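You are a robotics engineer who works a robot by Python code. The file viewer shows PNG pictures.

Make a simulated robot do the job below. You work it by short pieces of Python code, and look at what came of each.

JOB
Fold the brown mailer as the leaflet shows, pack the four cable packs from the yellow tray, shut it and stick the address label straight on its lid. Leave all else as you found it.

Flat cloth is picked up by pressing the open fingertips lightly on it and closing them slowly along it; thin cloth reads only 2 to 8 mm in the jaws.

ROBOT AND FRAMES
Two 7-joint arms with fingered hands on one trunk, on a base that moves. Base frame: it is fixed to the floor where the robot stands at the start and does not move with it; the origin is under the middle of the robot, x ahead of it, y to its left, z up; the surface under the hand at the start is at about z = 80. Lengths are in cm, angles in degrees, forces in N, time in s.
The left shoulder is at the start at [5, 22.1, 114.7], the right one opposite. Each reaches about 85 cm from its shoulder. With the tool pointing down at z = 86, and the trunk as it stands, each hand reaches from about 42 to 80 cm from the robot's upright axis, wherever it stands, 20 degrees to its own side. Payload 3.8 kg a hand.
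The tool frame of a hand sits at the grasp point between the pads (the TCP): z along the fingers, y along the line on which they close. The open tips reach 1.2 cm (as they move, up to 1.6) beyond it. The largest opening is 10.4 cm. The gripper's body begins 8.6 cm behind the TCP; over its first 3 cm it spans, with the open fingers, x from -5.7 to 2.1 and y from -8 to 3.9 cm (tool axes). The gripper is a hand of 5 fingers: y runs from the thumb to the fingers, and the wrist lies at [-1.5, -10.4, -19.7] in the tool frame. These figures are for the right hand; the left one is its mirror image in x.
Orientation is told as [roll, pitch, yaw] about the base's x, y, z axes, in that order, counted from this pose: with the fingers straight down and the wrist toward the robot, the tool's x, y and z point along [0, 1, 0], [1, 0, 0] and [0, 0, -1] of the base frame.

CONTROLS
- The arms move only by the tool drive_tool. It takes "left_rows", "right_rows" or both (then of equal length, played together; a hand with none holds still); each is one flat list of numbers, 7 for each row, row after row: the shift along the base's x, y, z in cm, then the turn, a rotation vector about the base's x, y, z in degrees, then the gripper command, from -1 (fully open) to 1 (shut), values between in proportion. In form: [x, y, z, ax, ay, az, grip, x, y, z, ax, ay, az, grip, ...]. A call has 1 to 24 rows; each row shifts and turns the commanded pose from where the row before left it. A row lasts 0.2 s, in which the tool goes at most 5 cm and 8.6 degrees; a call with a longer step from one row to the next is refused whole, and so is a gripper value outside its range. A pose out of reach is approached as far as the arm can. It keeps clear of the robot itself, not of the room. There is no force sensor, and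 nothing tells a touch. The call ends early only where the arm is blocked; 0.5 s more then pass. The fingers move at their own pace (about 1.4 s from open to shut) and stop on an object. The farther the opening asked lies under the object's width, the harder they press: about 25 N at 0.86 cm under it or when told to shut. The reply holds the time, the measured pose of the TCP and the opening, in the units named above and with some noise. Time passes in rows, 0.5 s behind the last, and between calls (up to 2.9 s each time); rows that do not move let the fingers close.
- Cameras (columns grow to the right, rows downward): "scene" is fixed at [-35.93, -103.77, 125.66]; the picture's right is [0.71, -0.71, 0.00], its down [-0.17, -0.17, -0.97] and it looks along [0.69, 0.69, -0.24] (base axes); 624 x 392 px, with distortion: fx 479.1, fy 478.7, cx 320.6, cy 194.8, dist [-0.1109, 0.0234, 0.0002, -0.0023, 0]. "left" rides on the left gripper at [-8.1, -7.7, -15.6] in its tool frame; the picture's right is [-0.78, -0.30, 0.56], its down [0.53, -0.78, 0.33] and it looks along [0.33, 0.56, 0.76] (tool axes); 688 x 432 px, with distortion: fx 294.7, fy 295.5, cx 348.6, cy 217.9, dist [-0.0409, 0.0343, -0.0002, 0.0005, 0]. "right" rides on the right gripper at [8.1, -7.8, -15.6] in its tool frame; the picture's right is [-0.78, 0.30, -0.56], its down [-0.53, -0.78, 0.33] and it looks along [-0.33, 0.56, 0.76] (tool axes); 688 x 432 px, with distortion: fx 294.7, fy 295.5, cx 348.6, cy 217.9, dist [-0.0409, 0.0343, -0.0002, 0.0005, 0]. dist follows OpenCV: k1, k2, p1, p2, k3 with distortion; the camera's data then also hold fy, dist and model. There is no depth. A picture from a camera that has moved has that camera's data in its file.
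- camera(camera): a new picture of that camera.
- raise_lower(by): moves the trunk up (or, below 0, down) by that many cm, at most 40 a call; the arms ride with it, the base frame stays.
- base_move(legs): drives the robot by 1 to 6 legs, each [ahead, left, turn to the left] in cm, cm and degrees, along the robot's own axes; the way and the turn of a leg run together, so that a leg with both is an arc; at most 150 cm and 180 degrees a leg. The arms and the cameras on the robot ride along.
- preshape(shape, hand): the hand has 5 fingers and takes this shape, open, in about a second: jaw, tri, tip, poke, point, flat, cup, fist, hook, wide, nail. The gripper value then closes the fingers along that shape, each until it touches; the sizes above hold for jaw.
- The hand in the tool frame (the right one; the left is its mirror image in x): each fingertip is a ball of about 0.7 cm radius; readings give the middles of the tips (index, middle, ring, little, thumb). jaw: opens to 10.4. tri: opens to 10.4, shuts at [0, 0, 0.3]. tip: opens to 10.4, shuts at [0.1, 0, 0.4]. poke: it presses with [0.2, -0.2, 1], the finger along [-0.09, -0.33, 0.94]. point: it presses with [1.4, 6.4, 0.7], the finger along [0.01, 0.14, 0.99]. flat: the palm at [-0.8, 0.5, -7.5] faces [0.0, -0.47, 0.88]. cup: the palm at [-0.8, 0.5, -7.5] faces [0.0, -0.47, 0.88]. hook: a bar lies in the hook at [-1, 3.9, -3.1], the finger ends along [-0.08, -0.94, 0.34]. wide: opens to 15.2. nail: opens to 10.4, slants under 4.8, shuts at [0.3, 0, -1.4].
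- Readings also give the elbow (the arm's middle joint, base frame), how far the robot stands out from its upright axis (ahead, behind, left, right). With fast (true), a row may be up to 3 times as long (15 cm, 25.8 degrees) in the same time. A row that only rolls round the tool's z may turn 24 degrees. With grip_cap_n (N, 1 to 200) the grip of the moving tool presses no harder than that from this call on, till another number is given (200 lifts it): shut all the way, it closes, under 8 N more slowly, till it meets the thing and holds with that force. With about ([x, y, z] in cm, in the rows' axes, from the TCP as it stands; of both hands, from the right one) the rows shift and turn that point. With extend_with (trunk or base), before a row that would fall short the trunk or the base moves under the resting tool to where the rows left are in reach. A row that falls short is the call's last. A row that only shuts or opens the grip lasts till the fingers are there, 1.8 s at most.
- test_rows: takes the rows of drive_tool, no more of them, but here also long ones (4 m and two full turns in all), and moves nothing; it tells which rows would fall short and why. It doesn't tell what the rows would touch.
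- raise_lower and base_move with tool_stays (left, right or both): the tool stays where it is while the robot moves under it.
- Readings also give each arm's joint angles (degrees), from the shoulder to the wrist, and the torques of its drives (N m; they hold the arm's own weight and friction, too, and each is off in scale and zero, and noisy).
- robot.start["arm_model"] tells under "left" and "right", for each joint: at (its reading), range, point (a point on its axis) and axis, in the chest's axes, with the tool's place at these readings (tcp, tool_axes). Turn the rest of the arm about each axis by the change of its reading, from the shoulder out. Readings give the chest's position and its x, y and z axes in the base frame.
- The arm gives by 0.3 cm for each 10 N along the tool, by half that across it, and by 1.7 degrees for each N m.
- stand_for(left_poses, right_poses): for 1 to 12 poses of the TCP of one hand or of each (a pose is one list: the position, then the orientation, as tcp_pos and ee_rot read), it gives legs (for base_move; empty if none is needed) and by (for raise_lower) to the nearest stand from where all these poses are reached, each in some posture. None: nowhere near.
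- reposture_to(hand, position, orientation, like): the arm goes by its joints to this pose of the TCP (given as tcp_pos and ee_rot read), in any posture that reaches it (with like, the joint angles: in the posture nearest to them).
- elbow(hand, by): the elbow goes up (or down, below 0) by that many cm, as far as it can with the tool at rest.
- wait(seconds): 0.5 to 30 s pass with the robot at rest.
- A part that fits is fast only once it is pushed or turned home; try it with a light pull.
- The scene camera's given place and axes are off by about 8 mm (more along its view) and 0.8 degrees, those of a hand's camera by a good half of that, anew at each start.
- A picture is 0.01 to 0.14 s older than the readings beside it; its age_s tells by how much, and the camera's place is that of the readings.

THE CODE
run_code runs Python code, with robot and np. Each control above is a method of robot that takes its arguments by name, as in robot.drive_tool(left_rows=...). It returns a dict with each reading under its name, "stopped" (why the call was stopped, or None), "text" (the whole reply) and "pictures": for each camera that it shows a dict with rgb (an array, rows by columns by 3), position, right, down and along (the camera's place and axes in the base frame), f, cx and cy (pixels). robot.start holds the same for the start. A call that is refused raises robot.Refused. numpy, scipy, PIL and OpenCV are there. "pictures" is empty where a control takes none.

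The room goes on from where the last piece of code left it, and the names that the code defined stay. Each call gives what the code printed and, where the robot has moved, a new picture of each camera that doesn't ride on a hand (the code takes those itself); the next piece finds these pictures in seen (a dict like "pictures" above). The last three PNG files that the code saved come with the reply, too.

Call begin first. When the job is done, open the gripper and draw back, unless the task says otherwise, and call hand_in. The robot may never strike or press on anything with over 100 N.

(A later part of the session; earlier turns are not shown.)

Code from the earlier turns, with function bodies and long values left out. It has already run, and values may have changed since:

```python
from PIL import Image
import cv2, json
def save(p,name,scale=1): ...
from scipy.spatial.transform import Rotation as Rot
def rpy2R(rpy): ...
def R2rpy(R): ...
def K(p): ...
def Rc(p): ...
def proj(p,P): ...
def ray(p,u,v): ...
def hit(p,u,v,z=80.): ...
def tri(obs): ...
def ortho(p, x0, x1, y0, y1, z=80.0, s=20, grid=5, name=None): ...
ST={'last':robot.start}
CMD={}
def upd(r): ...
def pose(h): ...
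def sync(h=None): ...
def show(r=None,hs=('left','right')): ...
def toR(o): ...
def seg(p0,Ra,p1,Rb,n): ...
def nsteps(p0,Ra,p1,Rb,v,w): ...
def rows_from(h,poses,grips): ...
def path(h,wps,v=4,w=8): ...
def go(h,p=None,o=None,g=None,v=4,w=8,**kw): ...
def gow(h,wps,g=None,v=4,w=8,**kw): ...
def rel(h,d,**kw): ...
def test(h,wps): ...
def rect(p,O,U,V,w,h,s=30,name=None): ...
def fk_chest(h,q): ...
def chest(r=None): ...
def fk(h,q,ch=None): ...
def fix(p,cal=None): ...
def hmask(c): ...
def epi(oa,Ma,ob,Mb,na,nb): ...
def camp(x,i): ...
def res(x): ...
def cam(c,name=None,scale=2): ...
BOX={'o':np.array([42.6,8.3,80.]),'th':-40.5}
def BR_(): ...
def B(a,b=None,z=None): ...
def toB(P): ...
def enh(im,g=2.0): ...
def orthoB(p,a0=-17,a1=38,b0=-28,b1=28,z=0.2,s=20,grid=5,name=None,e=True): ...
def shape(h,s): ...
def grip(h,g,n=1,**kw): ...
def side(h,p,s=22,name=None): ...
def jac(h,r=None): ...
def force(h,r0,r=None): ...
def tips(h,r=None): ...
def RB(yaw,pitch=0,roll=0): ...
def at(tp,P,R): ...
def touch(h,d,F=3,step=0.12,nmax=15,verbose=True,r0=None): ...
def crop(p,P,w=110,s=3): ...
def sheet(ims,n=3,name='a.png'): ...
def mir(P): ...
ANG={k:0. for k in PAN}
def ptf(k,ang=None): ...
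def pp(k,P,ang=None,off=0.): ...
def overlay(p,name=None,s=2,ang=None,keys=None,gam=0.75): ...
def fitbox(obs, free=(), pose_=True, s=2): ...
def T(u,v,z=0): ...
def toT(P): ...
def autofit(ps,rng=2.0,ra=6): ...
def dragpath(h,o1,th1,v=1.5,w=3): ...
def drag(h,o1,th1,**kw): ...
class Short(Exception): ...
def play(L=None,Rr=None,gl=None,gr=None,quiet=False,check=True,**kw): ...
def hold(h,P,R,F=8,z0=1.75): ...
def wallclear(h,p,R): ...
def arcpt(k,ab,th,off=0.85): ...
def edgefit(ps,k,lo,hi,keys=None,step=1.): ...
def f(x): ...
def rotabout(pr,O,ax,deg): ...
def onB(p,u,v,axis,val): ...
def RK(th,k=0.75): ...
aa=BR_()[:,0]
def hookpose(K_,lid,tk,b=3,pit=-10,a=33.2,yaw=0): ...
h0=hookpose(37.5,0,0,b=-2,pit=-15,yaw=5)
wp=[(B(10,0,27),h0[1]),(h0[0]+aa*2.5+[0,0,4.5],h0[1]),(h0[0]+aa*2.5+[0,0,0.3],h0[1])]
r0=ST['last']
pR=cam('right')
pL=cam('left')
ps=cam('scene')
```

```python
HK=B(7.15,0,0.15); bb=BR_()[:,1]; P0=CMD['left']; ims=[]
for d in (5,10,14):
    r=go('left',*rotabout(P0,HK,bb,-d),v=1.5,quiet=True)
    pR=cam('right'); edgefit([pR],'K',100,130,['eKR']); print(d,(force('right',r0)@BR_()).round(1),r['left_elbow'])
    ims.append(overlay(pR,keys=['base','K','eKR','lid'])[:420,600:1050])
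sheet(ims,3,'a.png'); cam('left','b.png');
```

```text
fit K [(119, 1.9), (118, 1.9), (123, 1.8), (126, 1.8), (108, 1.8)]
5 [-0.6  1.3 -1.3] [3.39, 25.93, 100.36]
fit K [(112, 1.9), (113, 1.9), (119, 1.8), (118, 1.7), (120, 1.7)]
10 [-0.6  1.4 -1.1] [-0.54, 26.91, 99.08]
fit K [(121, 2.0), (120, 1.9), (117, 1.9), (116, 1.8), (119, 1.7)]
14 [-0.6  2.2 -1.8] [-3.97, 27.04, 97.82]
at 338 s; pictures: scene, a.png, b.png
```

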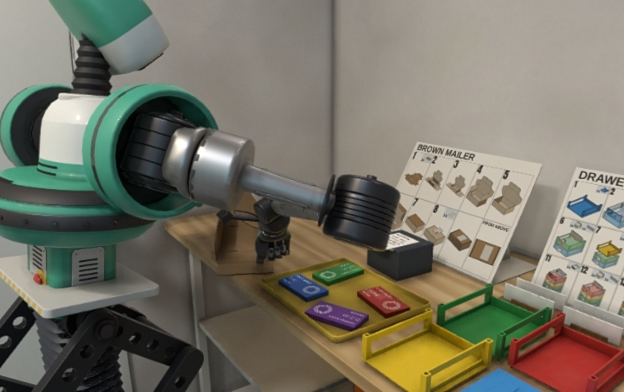

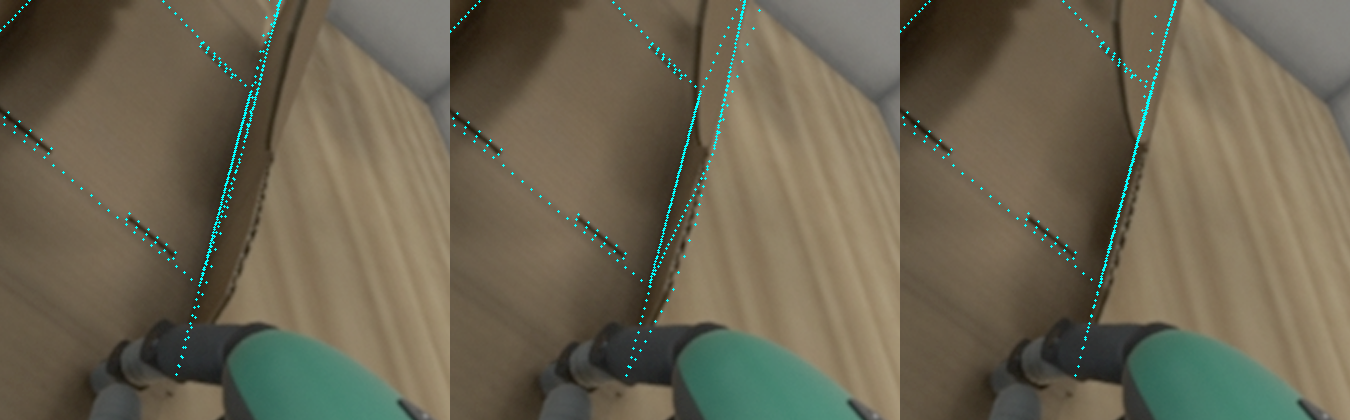

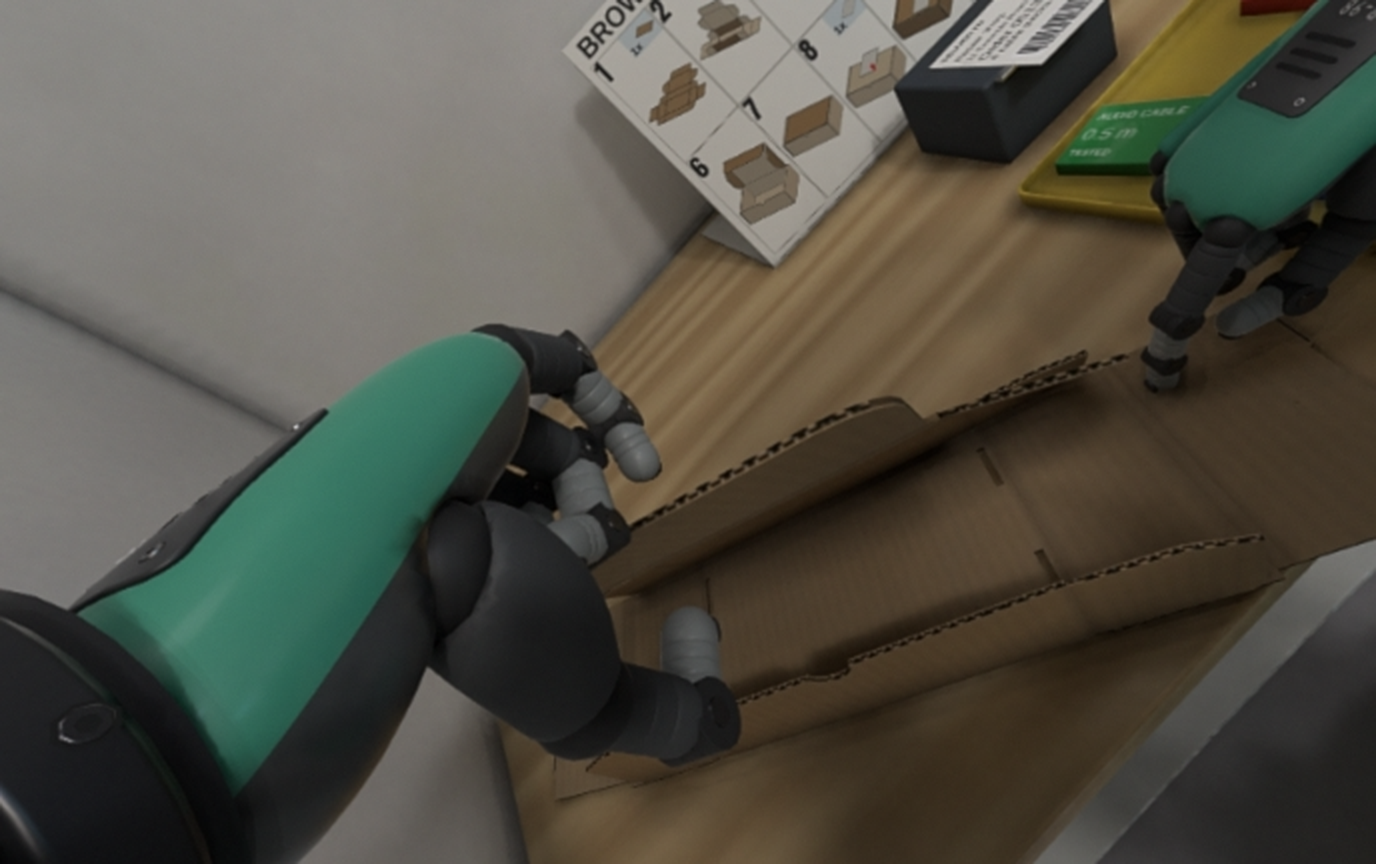

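```python
r=go('left',*rotabout(P0,HK,bb,-16.5),v=1.5,quiet=True)
pR=cam('right'); ANG['K']=121; im1=overlay(pR,keys=['base','K','eKR','lid'])[:420,600:1050]
wp=[rotabout(P0,HK,bb,-d) for d in (8,0,-8,-14)]
wp.append((rotabout(P0,HK,bb,18)[0]+[0,0,1.0],rotabout(P0,HK,bb,18)[1]))
wp.append((wp[-1][0]+[0,0,5],RB(5,0))); wp.append((B(-8,-2,32),RB(5,0)))
gow('left',wp,v=2)
pR=cam('right'); pL=cam('left'); ANG.update(K=88,lid=0,tuck=0); sheet([im1,overlay(pR,keys=['base','K','eKR','lid'])[:420,600:1050]],2,'b.png'); overlay(pL,'a.png');
```

```text
t 343.7 stopped None
  left [31.89, 7.78, 112.27] [0.3, 0.1, -31.3] gap 4.36 err [-0.02  0.07  0.27] q [68.4, 56.1, -22.4, 114.5, 83.5, -98.4, 9.1] elb [5.02, 28.53, 108.76]
at 344 s; pictures: scene, b.png, a.png
```

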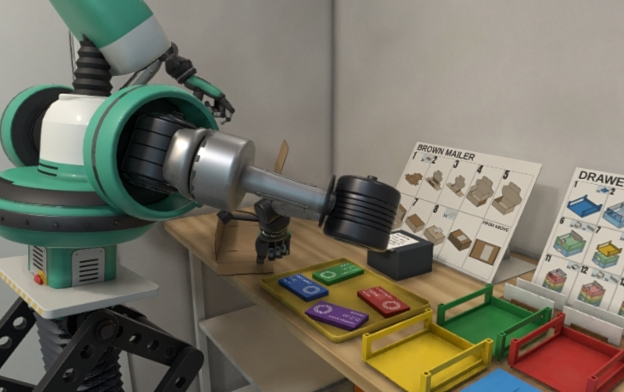

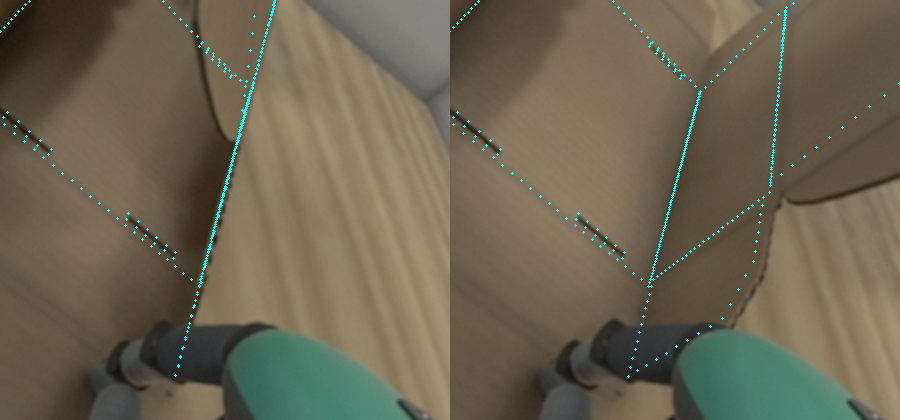

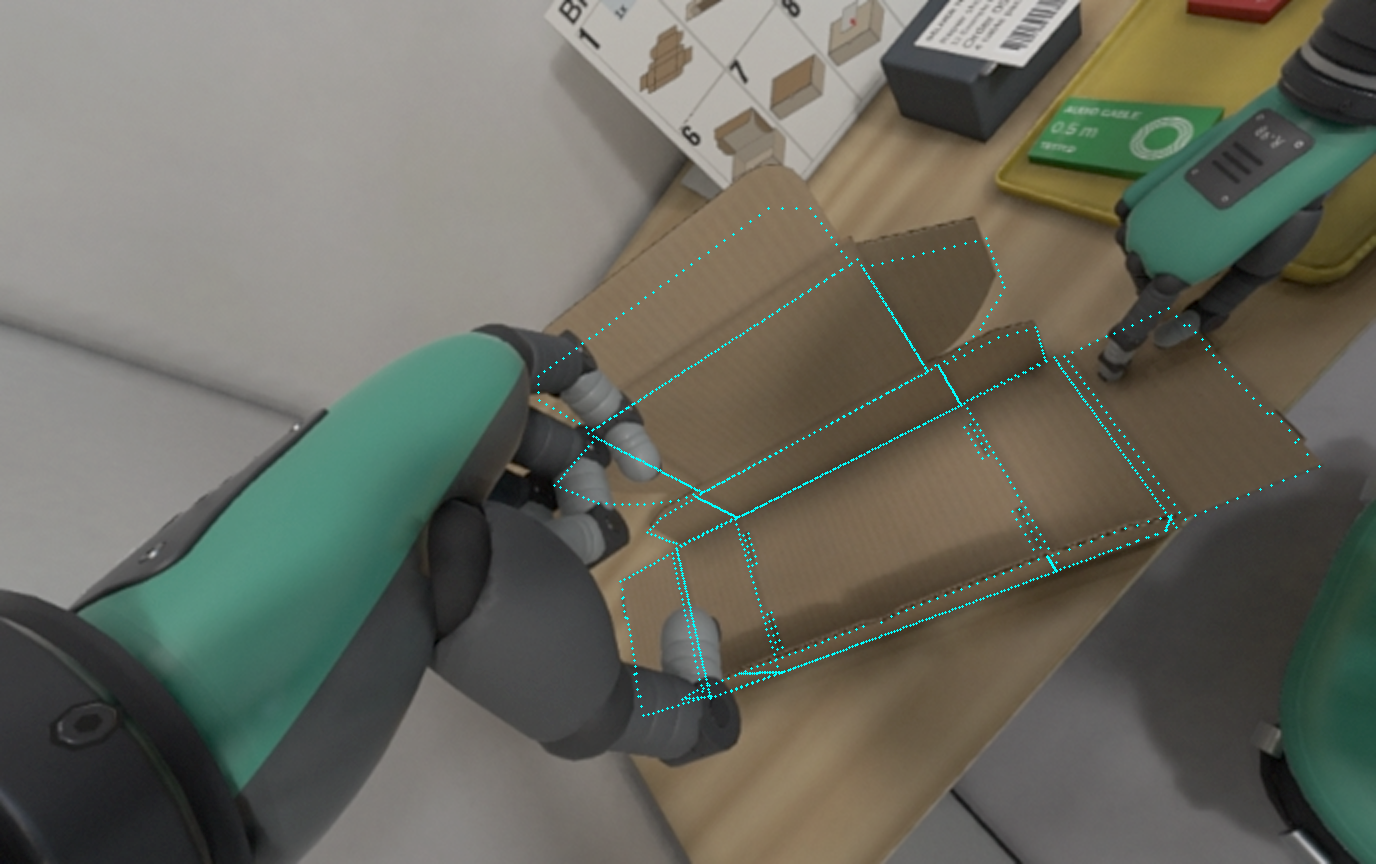

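```python
autofit([pL,pR],rng=0.6,ra=1.5)
fitbox([(pR,'K',(14.2,-11),930,200),(pL,'lid',(28.1,-10.2),851,238),(pL,'DR',(25.3,-16.4),973,218),(pL,'K',(14.2,-11),937,362)],['K','lid','DR'],False)
E0=B(-2.0,-2,25.9)
def swing(d):
    if d>=0: return rotabout(P0,HK,bb,-d)
    e=rotabout((E0,np.eye(3)),HK,bb,-d)[0]; return (P0[0]+e-E0,P0[1])
s=swing(-31)
gow('left',[(s[0]+[0,0,6],s[1]),s],v=2.5,quiet=True)
gow('left',[swing(d) for d in (-25,-18,-10,0,8,15)],v=1.5,quiet=True)
ims=[]
for d in (18,22):
    go('left',*swing(d),v=1.5,quiet=True); pR=cam('right'); ANG['K']=105+d; ims.append(overlay(pR,keys=['base','K','eKR'])[:420,600:1050])
sheet(ims,2,'b.png'); cam('left','a.png');
```

```text
box [ 39.48   4.49 -36.11] T [14.9  6.8  0. ] score 6.02
box [39.48  4.49 80.  ] -36.1 {'K': np.float64(84.4), 'lid': np.float64(-1.4), 'DR': np.float64(9.3)} res [-1.8  0.6 -1.6  0.9  0.1 -0.  -0.6 -1.1]
at 352 s; pictures: scene, b.png, a.png
```

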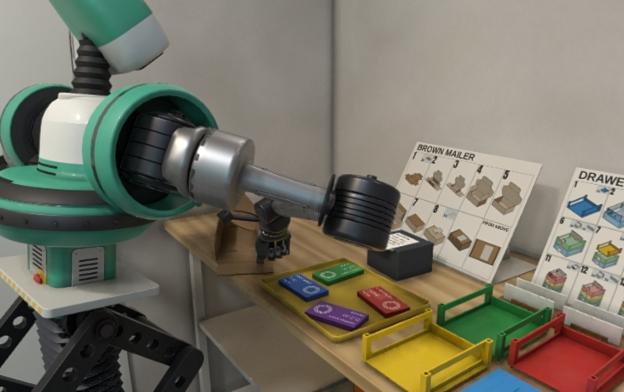

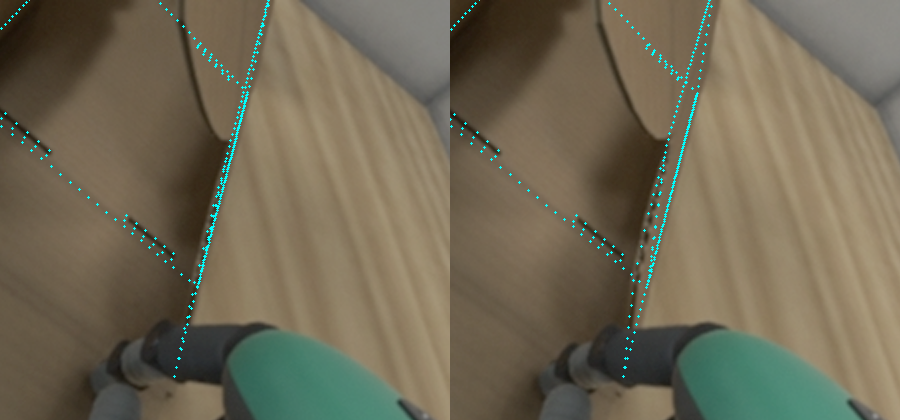

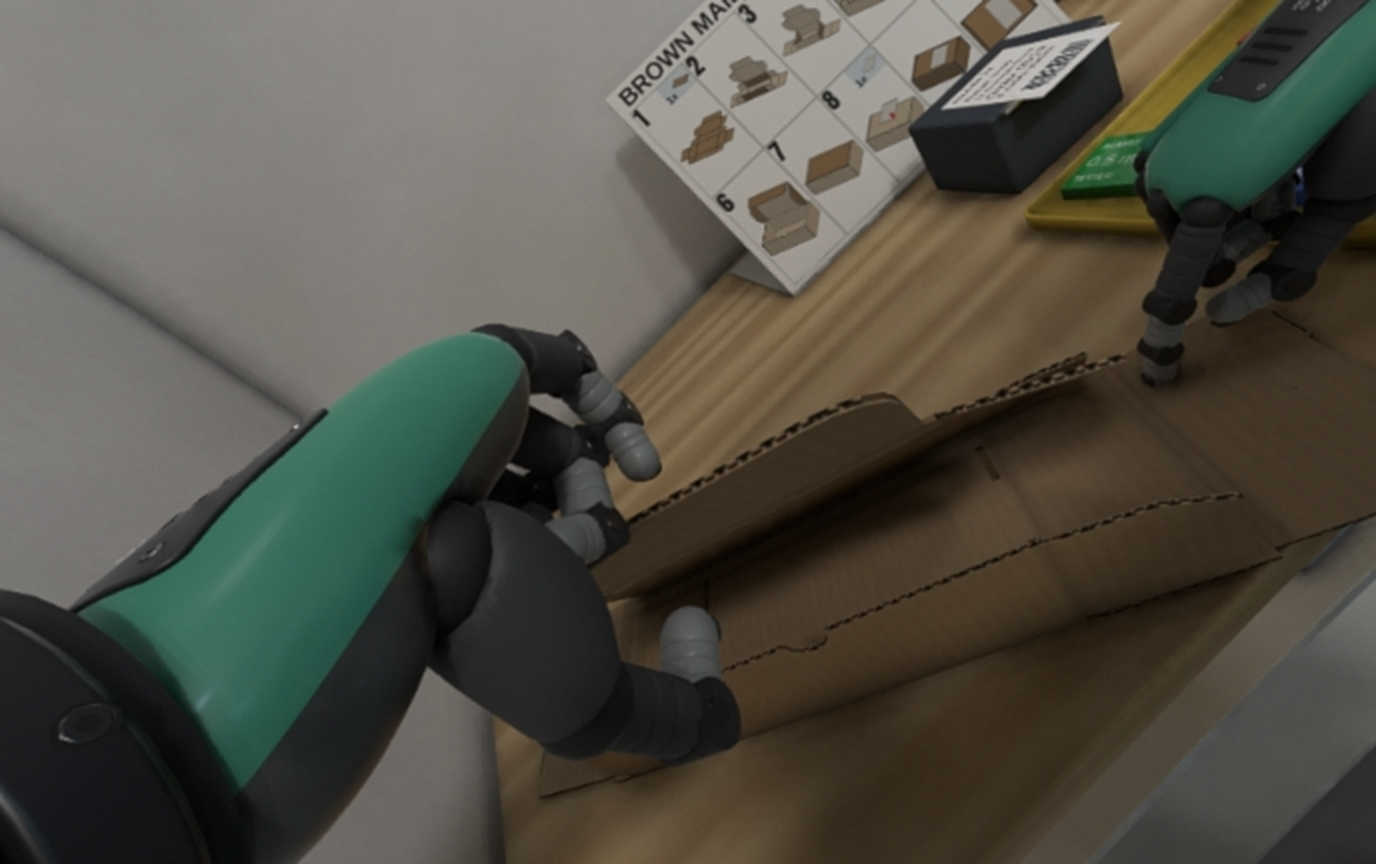

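```python
wp=[swing(d) for d in (14,6,0,-8,-14)]; s=swing(-19)
wp+= [(s[0]+[0,0,1.2],s[1]),(s[0]+[0,0,6],s[1]),(B(-8,-2,32),RB(5,0))]
gow('left',wp,v=2)
pR=cam('right'); pL=cam('left'); autofit([pL,pR],rng=0.6,ra=1.5); ANG.update(K=89,lid=-1,tuck=0); overlay(pR,'b.png'); overlay(pL,'a.png');
```

```text
t 357.8 stopped None
  left [32.01, 7.67, 112.24] [0.2, 0.0, -31.3] gap 4.36 err [0.17 0.09 0.24] q [68.4, 56.6, -23.3, 114.9, 83.7, -97.5, 9.5] elb [4.85, 28.65, 109.07]
box [ 39.63   4.56 -36.26] T [15.   6.9  0. ] score 6.41
at 358 s; pictures: scene, b.png, a.png
```

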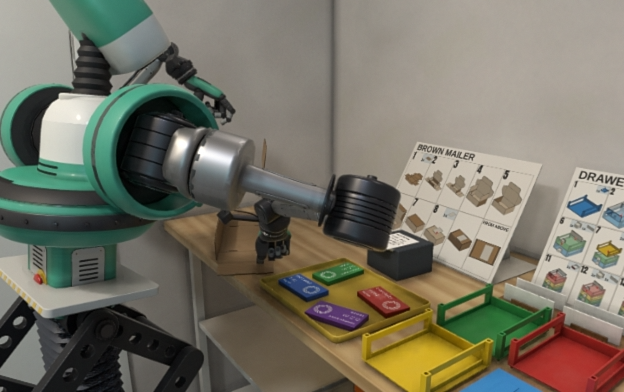

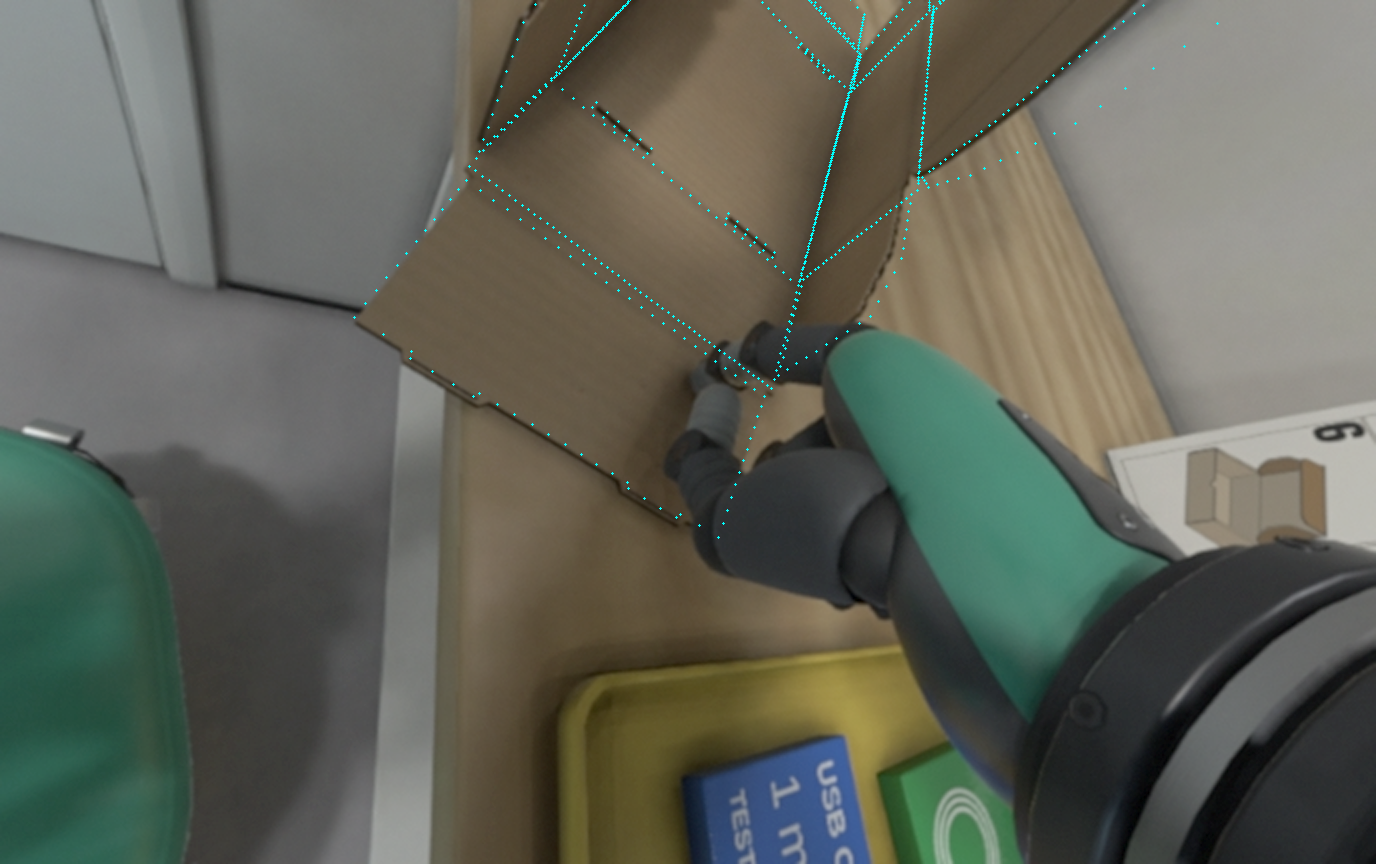

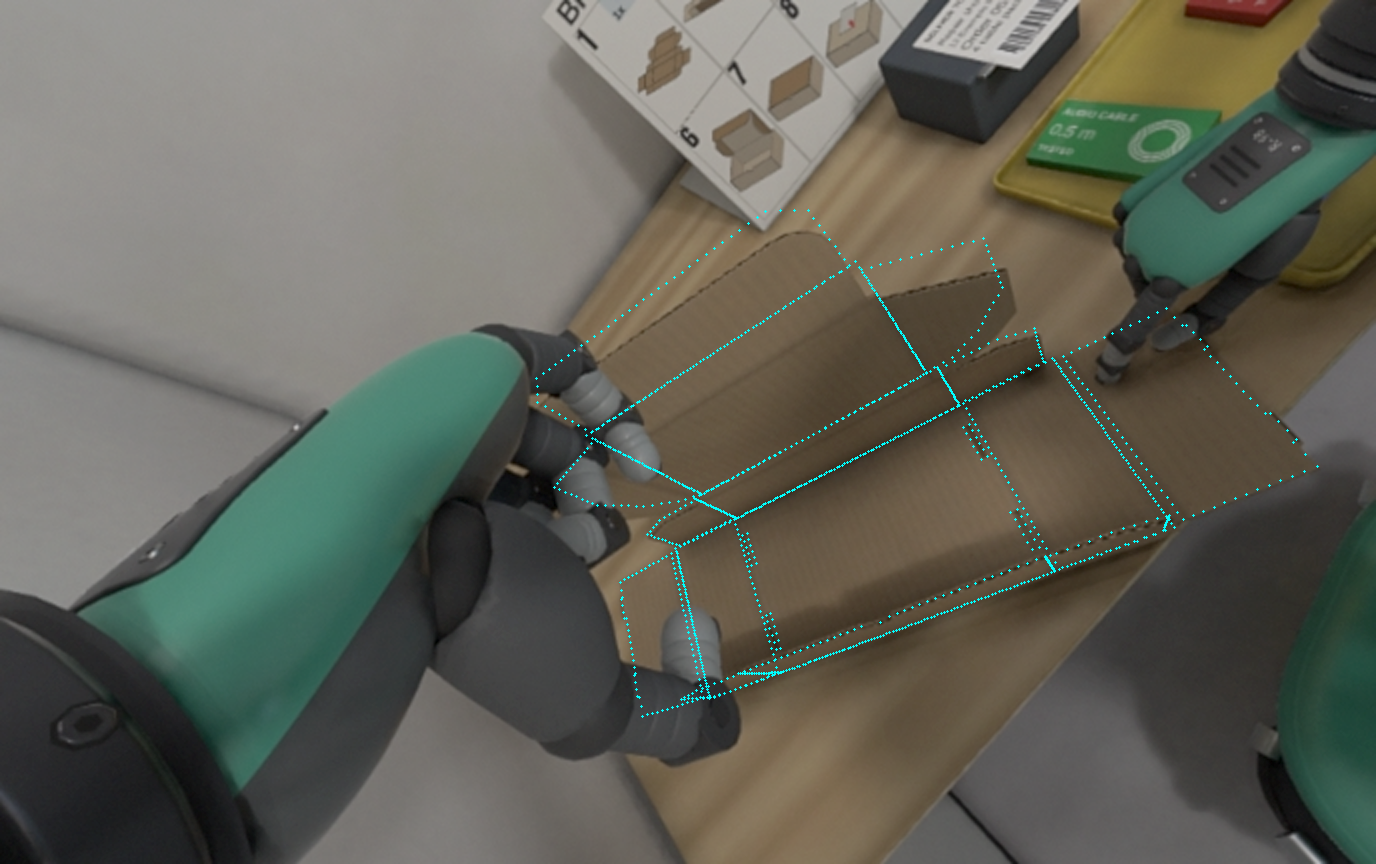

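```python
fitbox([(pR,'K',(14.2,-11),912,177),(pL,'lid',(28.1,-10.2),868,296),(pL,'DR',(25.3,-16.4),1005,269),(pL,'tuck',(34.5,-7.6),790,233)],['K','lid','DR','tuck'],False)
shape('left','jaw'); grip('left',0.2)
G=pp('tuck',(29.3,-2))[0]; print(G.round(2),pp('tuck',(34.5,-2)).round(2))
gow('left',[(B(G+[0.3,0,9]),RB(0)),(B(G),RB(0))],v=2.5)
pL=cam('left'); overlay(pL,'b.png')
r0=ST['last']; grip('left',1.0); print((force('left',r0)@BR_()).round(1))
HL=pp('K',(14.2,-2))[0]; print(HL)
rr=np.linalg.norm((G-HL)[[0,2]]); a0=np.degrees(np.arctan2(G[2]-HL[2],G[0]-HL[0])); print(rr,a0)
def lidpt(an,dr): return B(HL+np.array([np.cos(np.radians(an)),0,np.sin(np.radians(an))])*(rr+dr))
ims=[]
for an in (85,75,65,55):
    r=go('left',lidpt(an,-0.1*(a0-an)/40),RB(0,(a0-an)*0.3),v=1.3,quiet=True); print(an,(force('left',r0)@BR_()).round(1),(force('right',r0)@BR_()).round(1))
    ims.append(overlay(cam('right'),keys=['base','K','eKR'])[:420,600:1250])
sheet(ims,2,'a.png')
```

```text
box [39.63  4.56 80.  ] -36.3 {'K': np.float64(93.3), 'lid': np.float64(3.2), 'DR': np.float64(10.4), 'tuck': np.float64(-16.2)} res [-1.8  2.1  3.  -0.7 -0.1  0.  -9.7  3.8]
jaw [[-0.6, 5.81, 0.35], [1.03, 5.41, 0.47], [2.7, 4.96, 0.18], [4.32, 4.7, -1.42], [-0.18, -5.83, 0.27]] 9.29 [32.03, 7.69, 112.23]
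grip left 0.2 gap 4.17 [[-0.66, 2.6, 0.39], [1.11, 2.76, 0.35], [2.65, 2.85, -0.03], [4.32, 3.03, -1.16], [0.04, -2.69, 0.2]]
[ 5.38 -2.   22.18] [[ 6.26 -2.   27.31]]
t 363.0 stopped None
  left [42.71, -0.1, 102.14] [-0.1, 0.0, -36.3] gap 4.31 err [-0.07  0.13 -0.04] q [68.3, 38.9, -38.7, 98.3, 67.6, -85.3, 1.2] elb [11.14, 22.41, 105.19]
grip left 1.0 gap 0.23 [[-0.62, 0.31, 0.26], [1.11, 0.49, 0.21], [2.77, 0.45, 0.12], [4.26, 0.54, -1.18], [-0.03, -0.97, 0.18]]
[-1.3  0.5  1. ]
[ 6.74304169 -2.          7.18824445]
15.056079775514263 95.19684674291055
85 [-1.4 -0.1  2. ] [ 0.2 -0.  -0.2]
75 [-0.4  1.2  3.2] [ 0.1  1.5 -2.1]
65 [1.3 1.7 8. ] [ 0.1  0.6 -1. ]
55 [ 5.7  4.4 13.3] [ 0.5  1.5 -1.9]
at 370 s; pictures: scene, b.png, a.png
```

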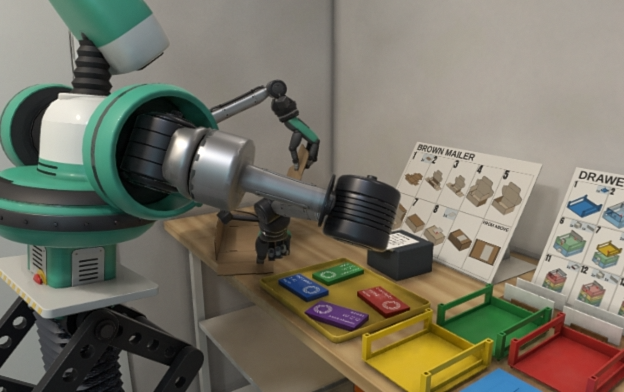

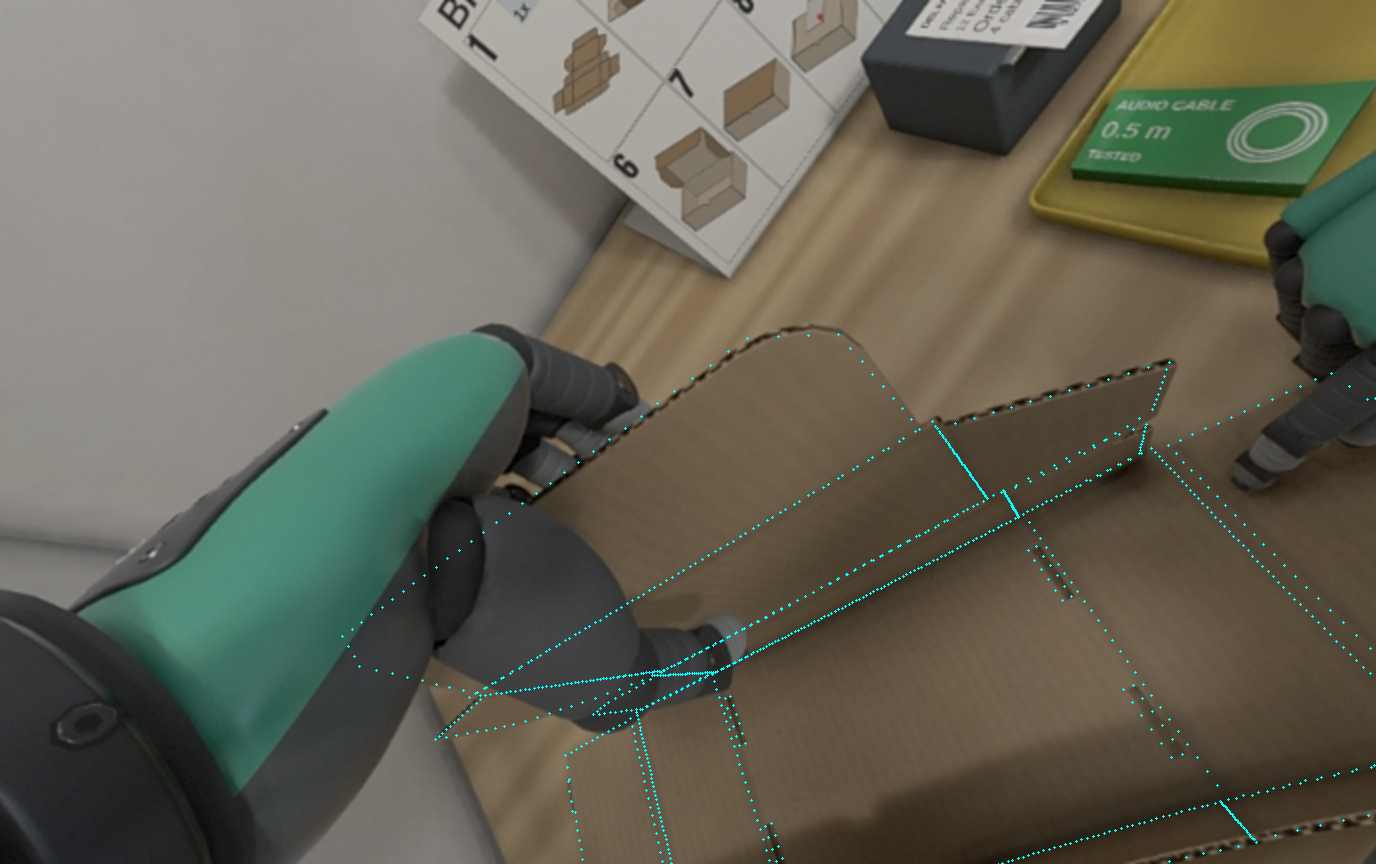

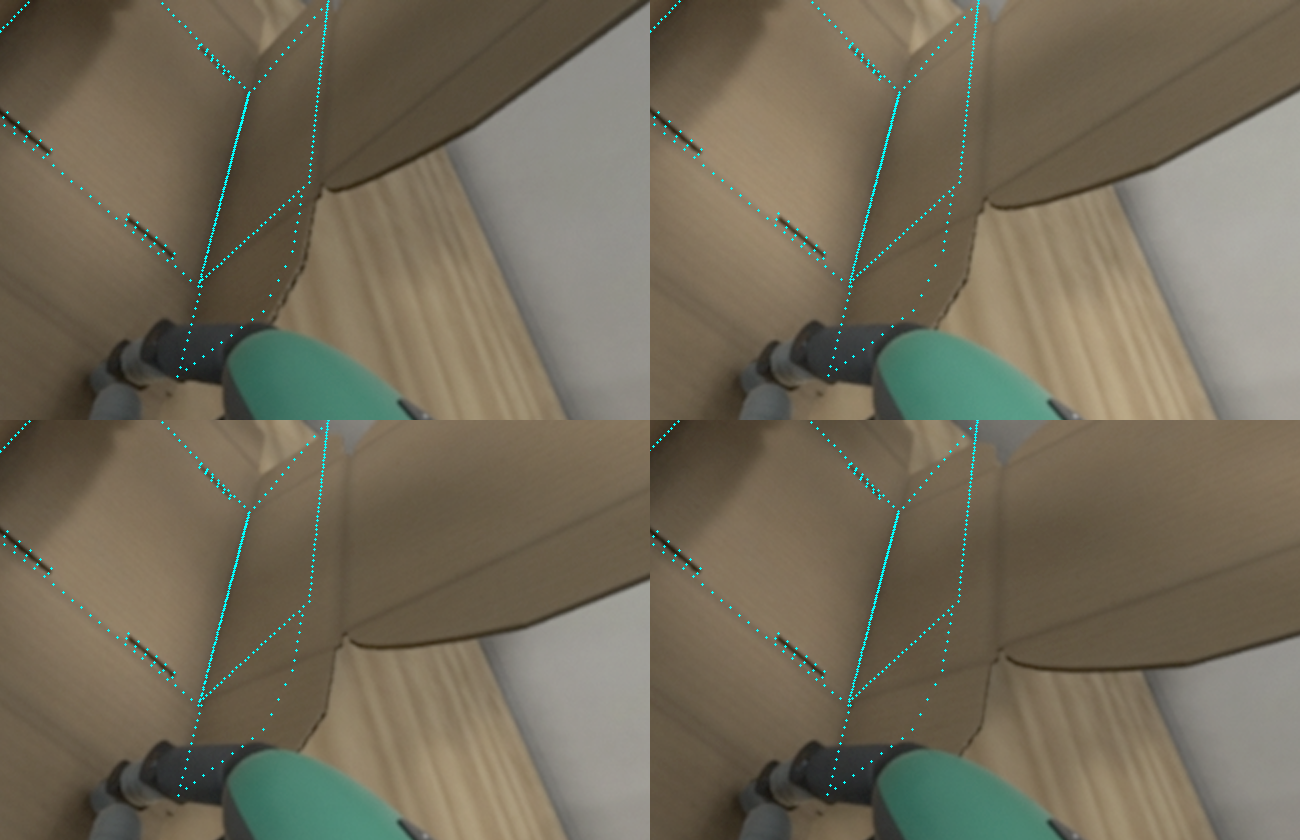

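```python
pR=cam('right'); fitbox([(pR,'K',(14.2,-11),600+1000-650,653-420),(pR,'DR',(20.4,-16.5),600+1190-650,663-420)],['K','lid'],False)
gow('left',[(lidpt(an,0),RB(0,(a0-an)*0.3)) for an in (65,75)],v=1.3,quiet=True)
grip('left',0.1); gow('left',[(CMD['left'][0]+[0,0,8],None),(B(-8,-2,32),RB(5,0))],quiet=True)
pR=cam('right'); pL=cam('left'); autofit([pL,pR],rng=0.6,ra=1.5); ANG.update(K=88,lid=-8,tuck=0); overlay(pR,'b.png'); overlay(pL,'a.png');
```

```text
box [39.63  4.56 80.  ] -36.3 {'K': np.float64(68.2), 'lid': np.float64(-2.1)} res [-2.8  0.9 -0.1  0. ]
grip left 0.1 gap 4.66 [[-0.6, 2.98, 0.42], [1.12, 3.01, 0.45], [2.75, 3.07, -0.02], [4.3, 3.31, -1.35], [-0.01, -3.06, 0.21]]
box [ 38.72   4.66 -34.  ] T [14.1  6.9  0. ] score 6.25
at 376 s; pictures: scene, b.png, a.png
```

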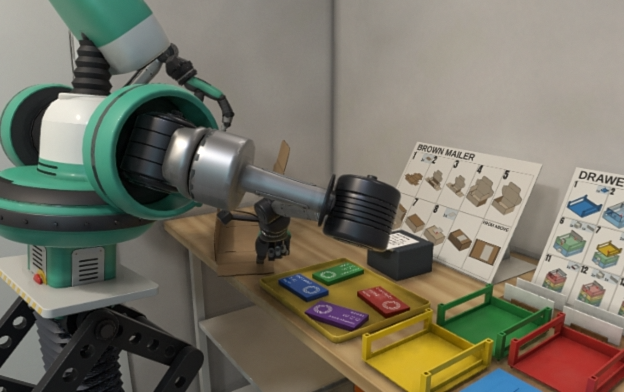

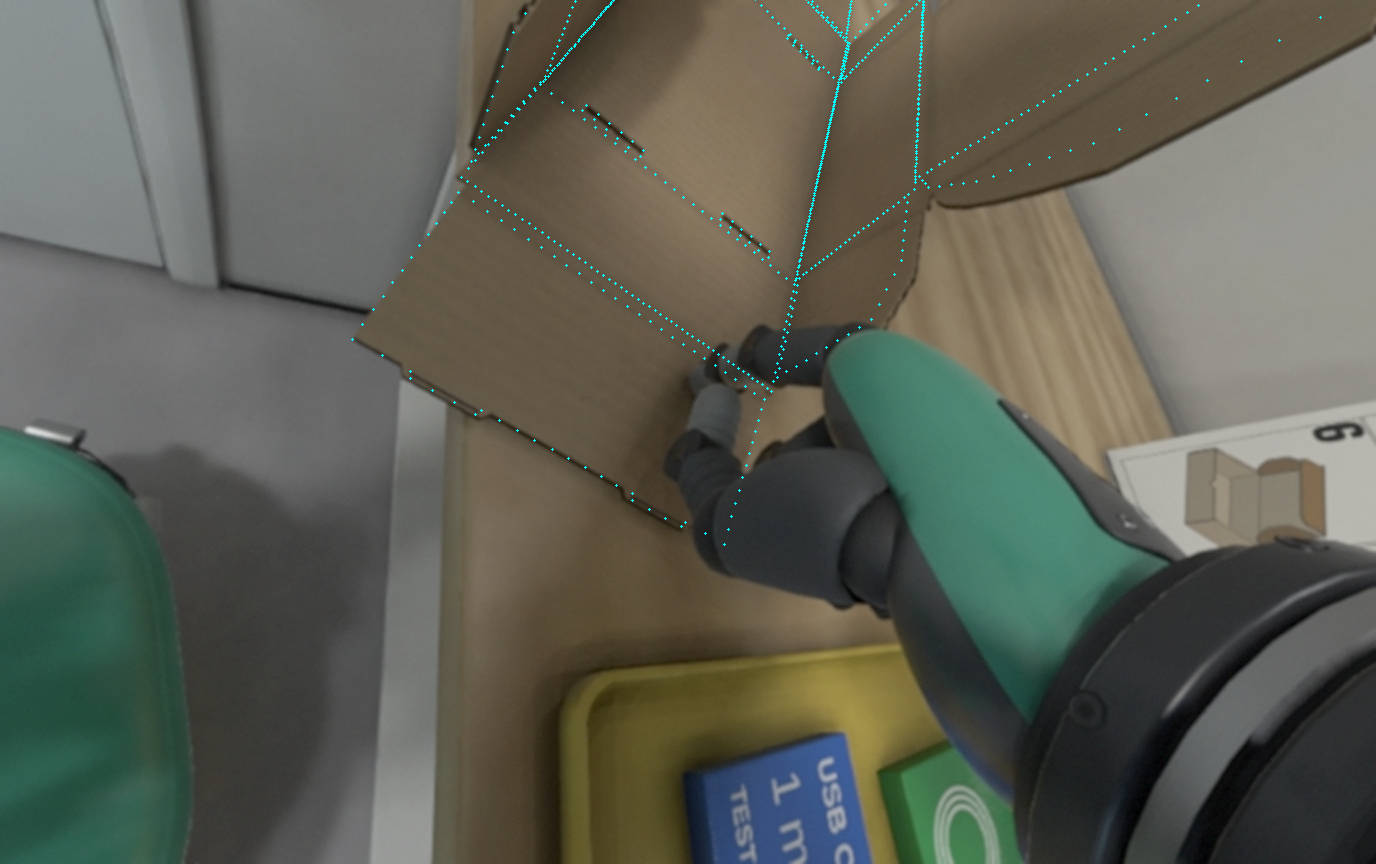

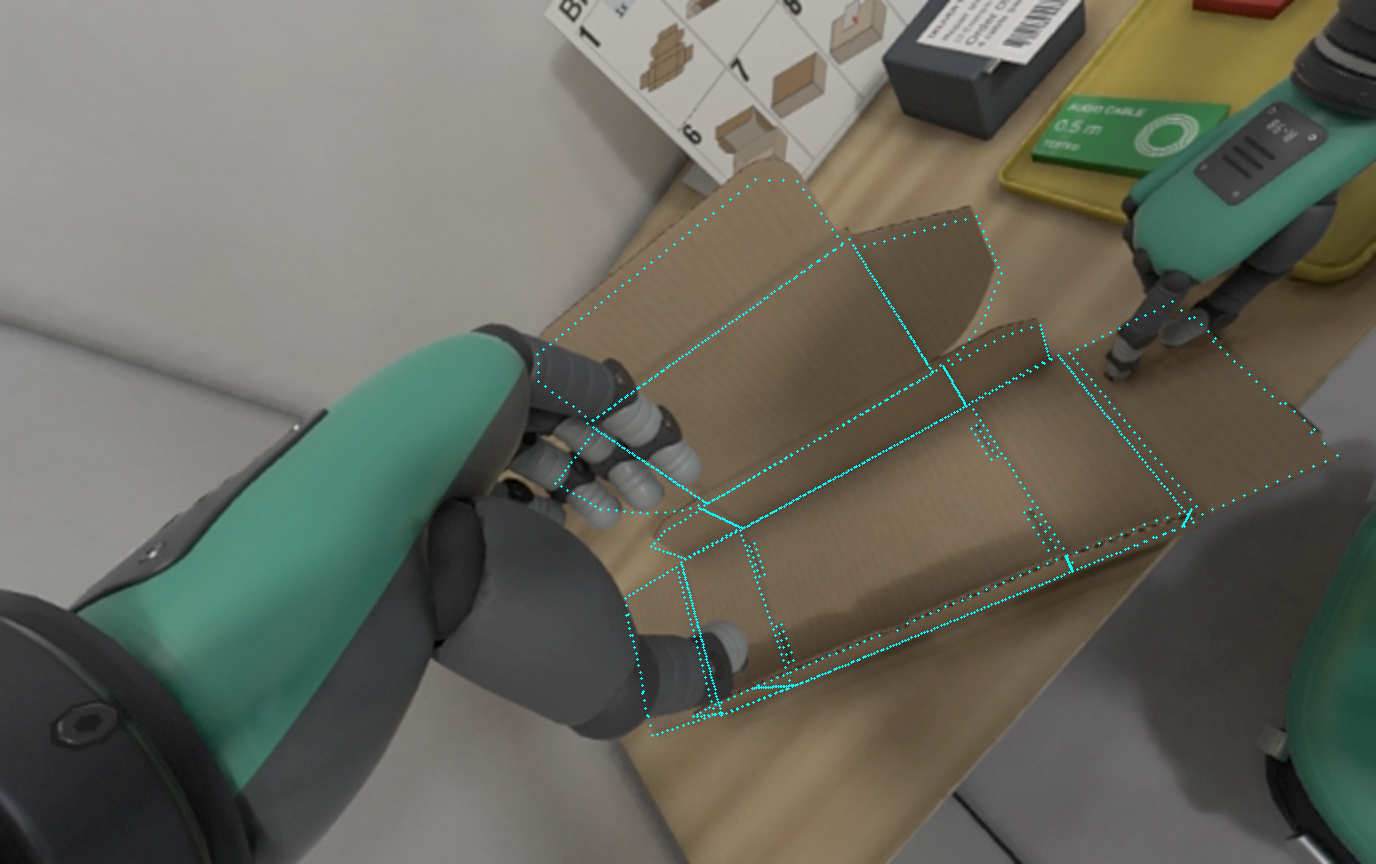

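```python
fitbox([(pR,'K',(14.2,-11),929,203),(pL,'lid',(28.1,-10.2),845,228),(pL,'DR',(25.3,-16.4),969,207),(pR,'DR',(20.4,-16.5),1108,172),(pL,'eKR',(12.5,-17.75),1038,319)],['K','lid','DR'],False)
edgefit([pL],'tuck',-25,15)
overlay(pL,'a.png'); print(ANG)
```

```text
box [38.72  4.66 80.  ] -34.0 {'K': np.float64(80.8), 'lid': np.float64(-0.4), 'DR': np.float64(8.5)} res [-1.2  0.5 -0.7  1.5 -0.8 -0.7  0.5 -0.6 -1.7 -0.4]
fit tuck [(-8, 2.4), (-9, 2.2), (-7, 2.2), (-12, 2.1), (-16, 2.1)]
{'base': 0.0, 'F': 88, 'K': np.float64(80.77987722879065), 'lid': np.float64(-0.4424470381674802), 'tuck': np.float64(-8.0), 'eFL': 0.0, 'eKL': 0.0, 'SL': 0.0, 'PL': 0.0, 'IL': 0.0, 'DL': 0.0, 'eFR': 0.0, 'eKR': 0.0, 'SR': 0.0, 'PR': 0.0, 'IR': 0.0, 'DR': np.float64(8.496111006406789)}
at 376 s; pictures: a.png
```

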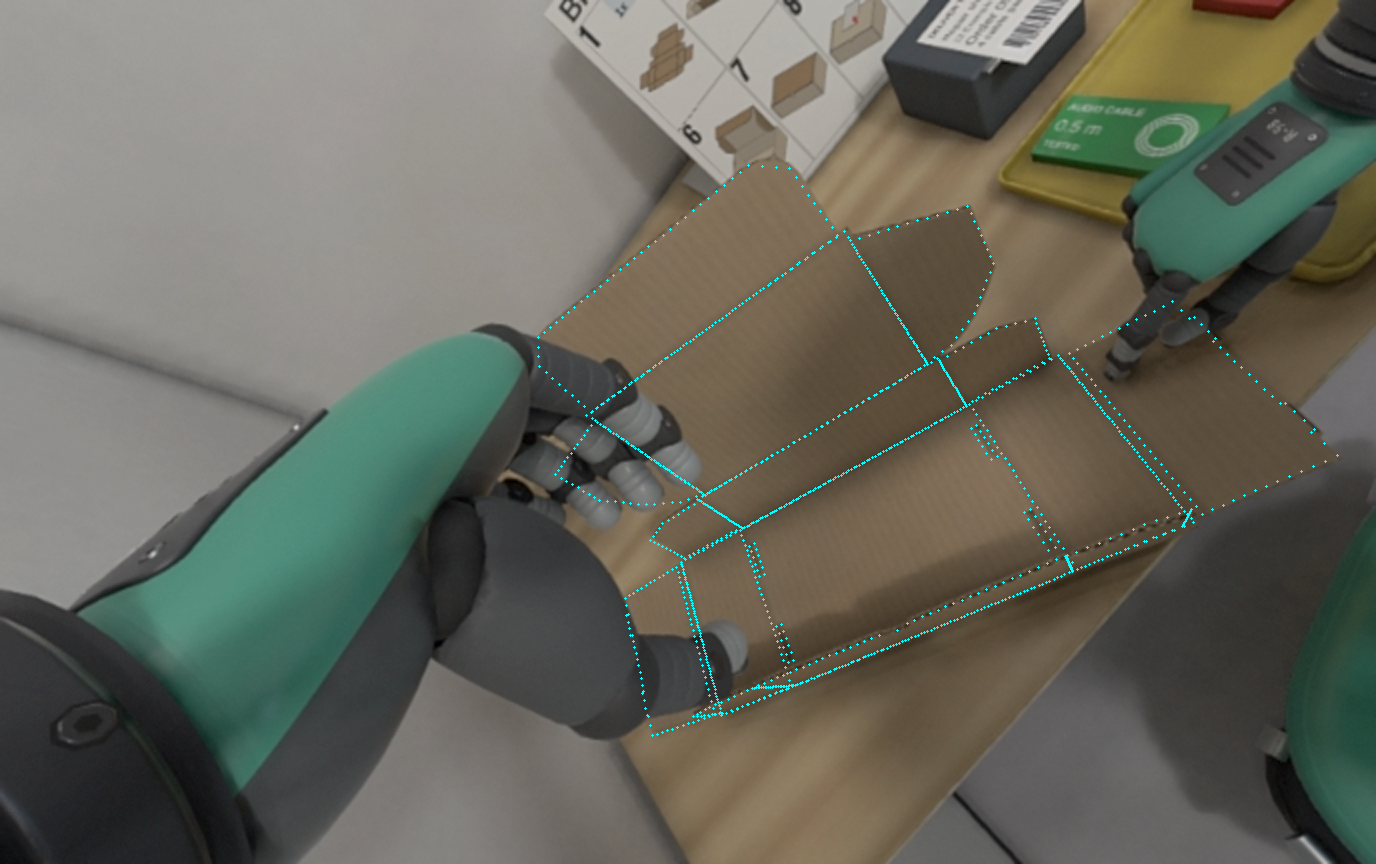

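```python
Qz=Rot.from_euler('z',BOX['th']+36.26,degrees=True).as_matrix(); oo=np.array([39.6,4.55,80])
P0=(BOX['o']+Qz@(P0[0]-oo),Qz@P0[1]); HK=B(7.15,0,0.15); bb=BR_()[:,1]; E0=B(-2.0,-2,25.9)
shape('left','nail'); grip('left',0.15)
s=swing(-35)
gow('left',[(s[0]+[0,0,6],s[1]),s],v=2.5,quiet=True)
gow('left',[swing(d) for d in (-28,-22,-15,-8,0,8,13)],v=1.5,quiet=True)
ims=[]
for d in (14.5,16.5):
    go('left',*swing(d),v=1.5,quiet=True); pR=cam('right'); ANG['K']=105+d; ims.append(overlay(pR,keys=['base','K','eKR'])[:420,600:1050])
wp=[swing(d) for d in (10,3,-4,-10,-16)]; s=swing(-21)
wp+= [(s[0]+[0,0,1.2],s[1]),(s[0]+[0,0,6],s[1]),(B(-8,-2,32),RB(5,0))]
gow('left',wp,v=2)
pR=cam('right'); pL=cam('left'); autofit([pL,pR],rng=0.6,ra=1.5); ANG.update(K=86,lid=0,tuck=-10); ims.append(overlay(pR,keys=['base','K','eKR'])[:420,600:1050]); sheet(ims,3,'b.png'); overlay(pL,'a.png');
```

```text
nail [[-0.04, 5.83, 0.21], [0.86, -0.34, -4.52], [2.6, -0.73, -5.2], [3.67, -0.9, -5.71], [-0.07, -5.88, 0.13]] 9.06 [32.04, 7.9, 111.88]
grip left 0.15 gap 4.43 [[-0.16, 2.91, -1.41], [0.82, -0.35, -4.76], [2.51, -0.7, -5.47], [3.59, -0.84, -6.1], [-0.09, -2.98, -1.54]]
t 392.7 stopped None
  left [31.04, 7.61, 112.14] [0.3, -0.1, -29.1] gap 4.43 err [0.07 0.13 0.14] q [67.5, 57.2, -22.0, 117.4, 83.0, -98.1, 12.8] elb [4.38, 28.78, 108.87]
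box [ 38.72   4.69 -34.14] T [14.1  6.9  0. ] score 6.76
at 393 s; pictures: scene, b.png, a.png
```

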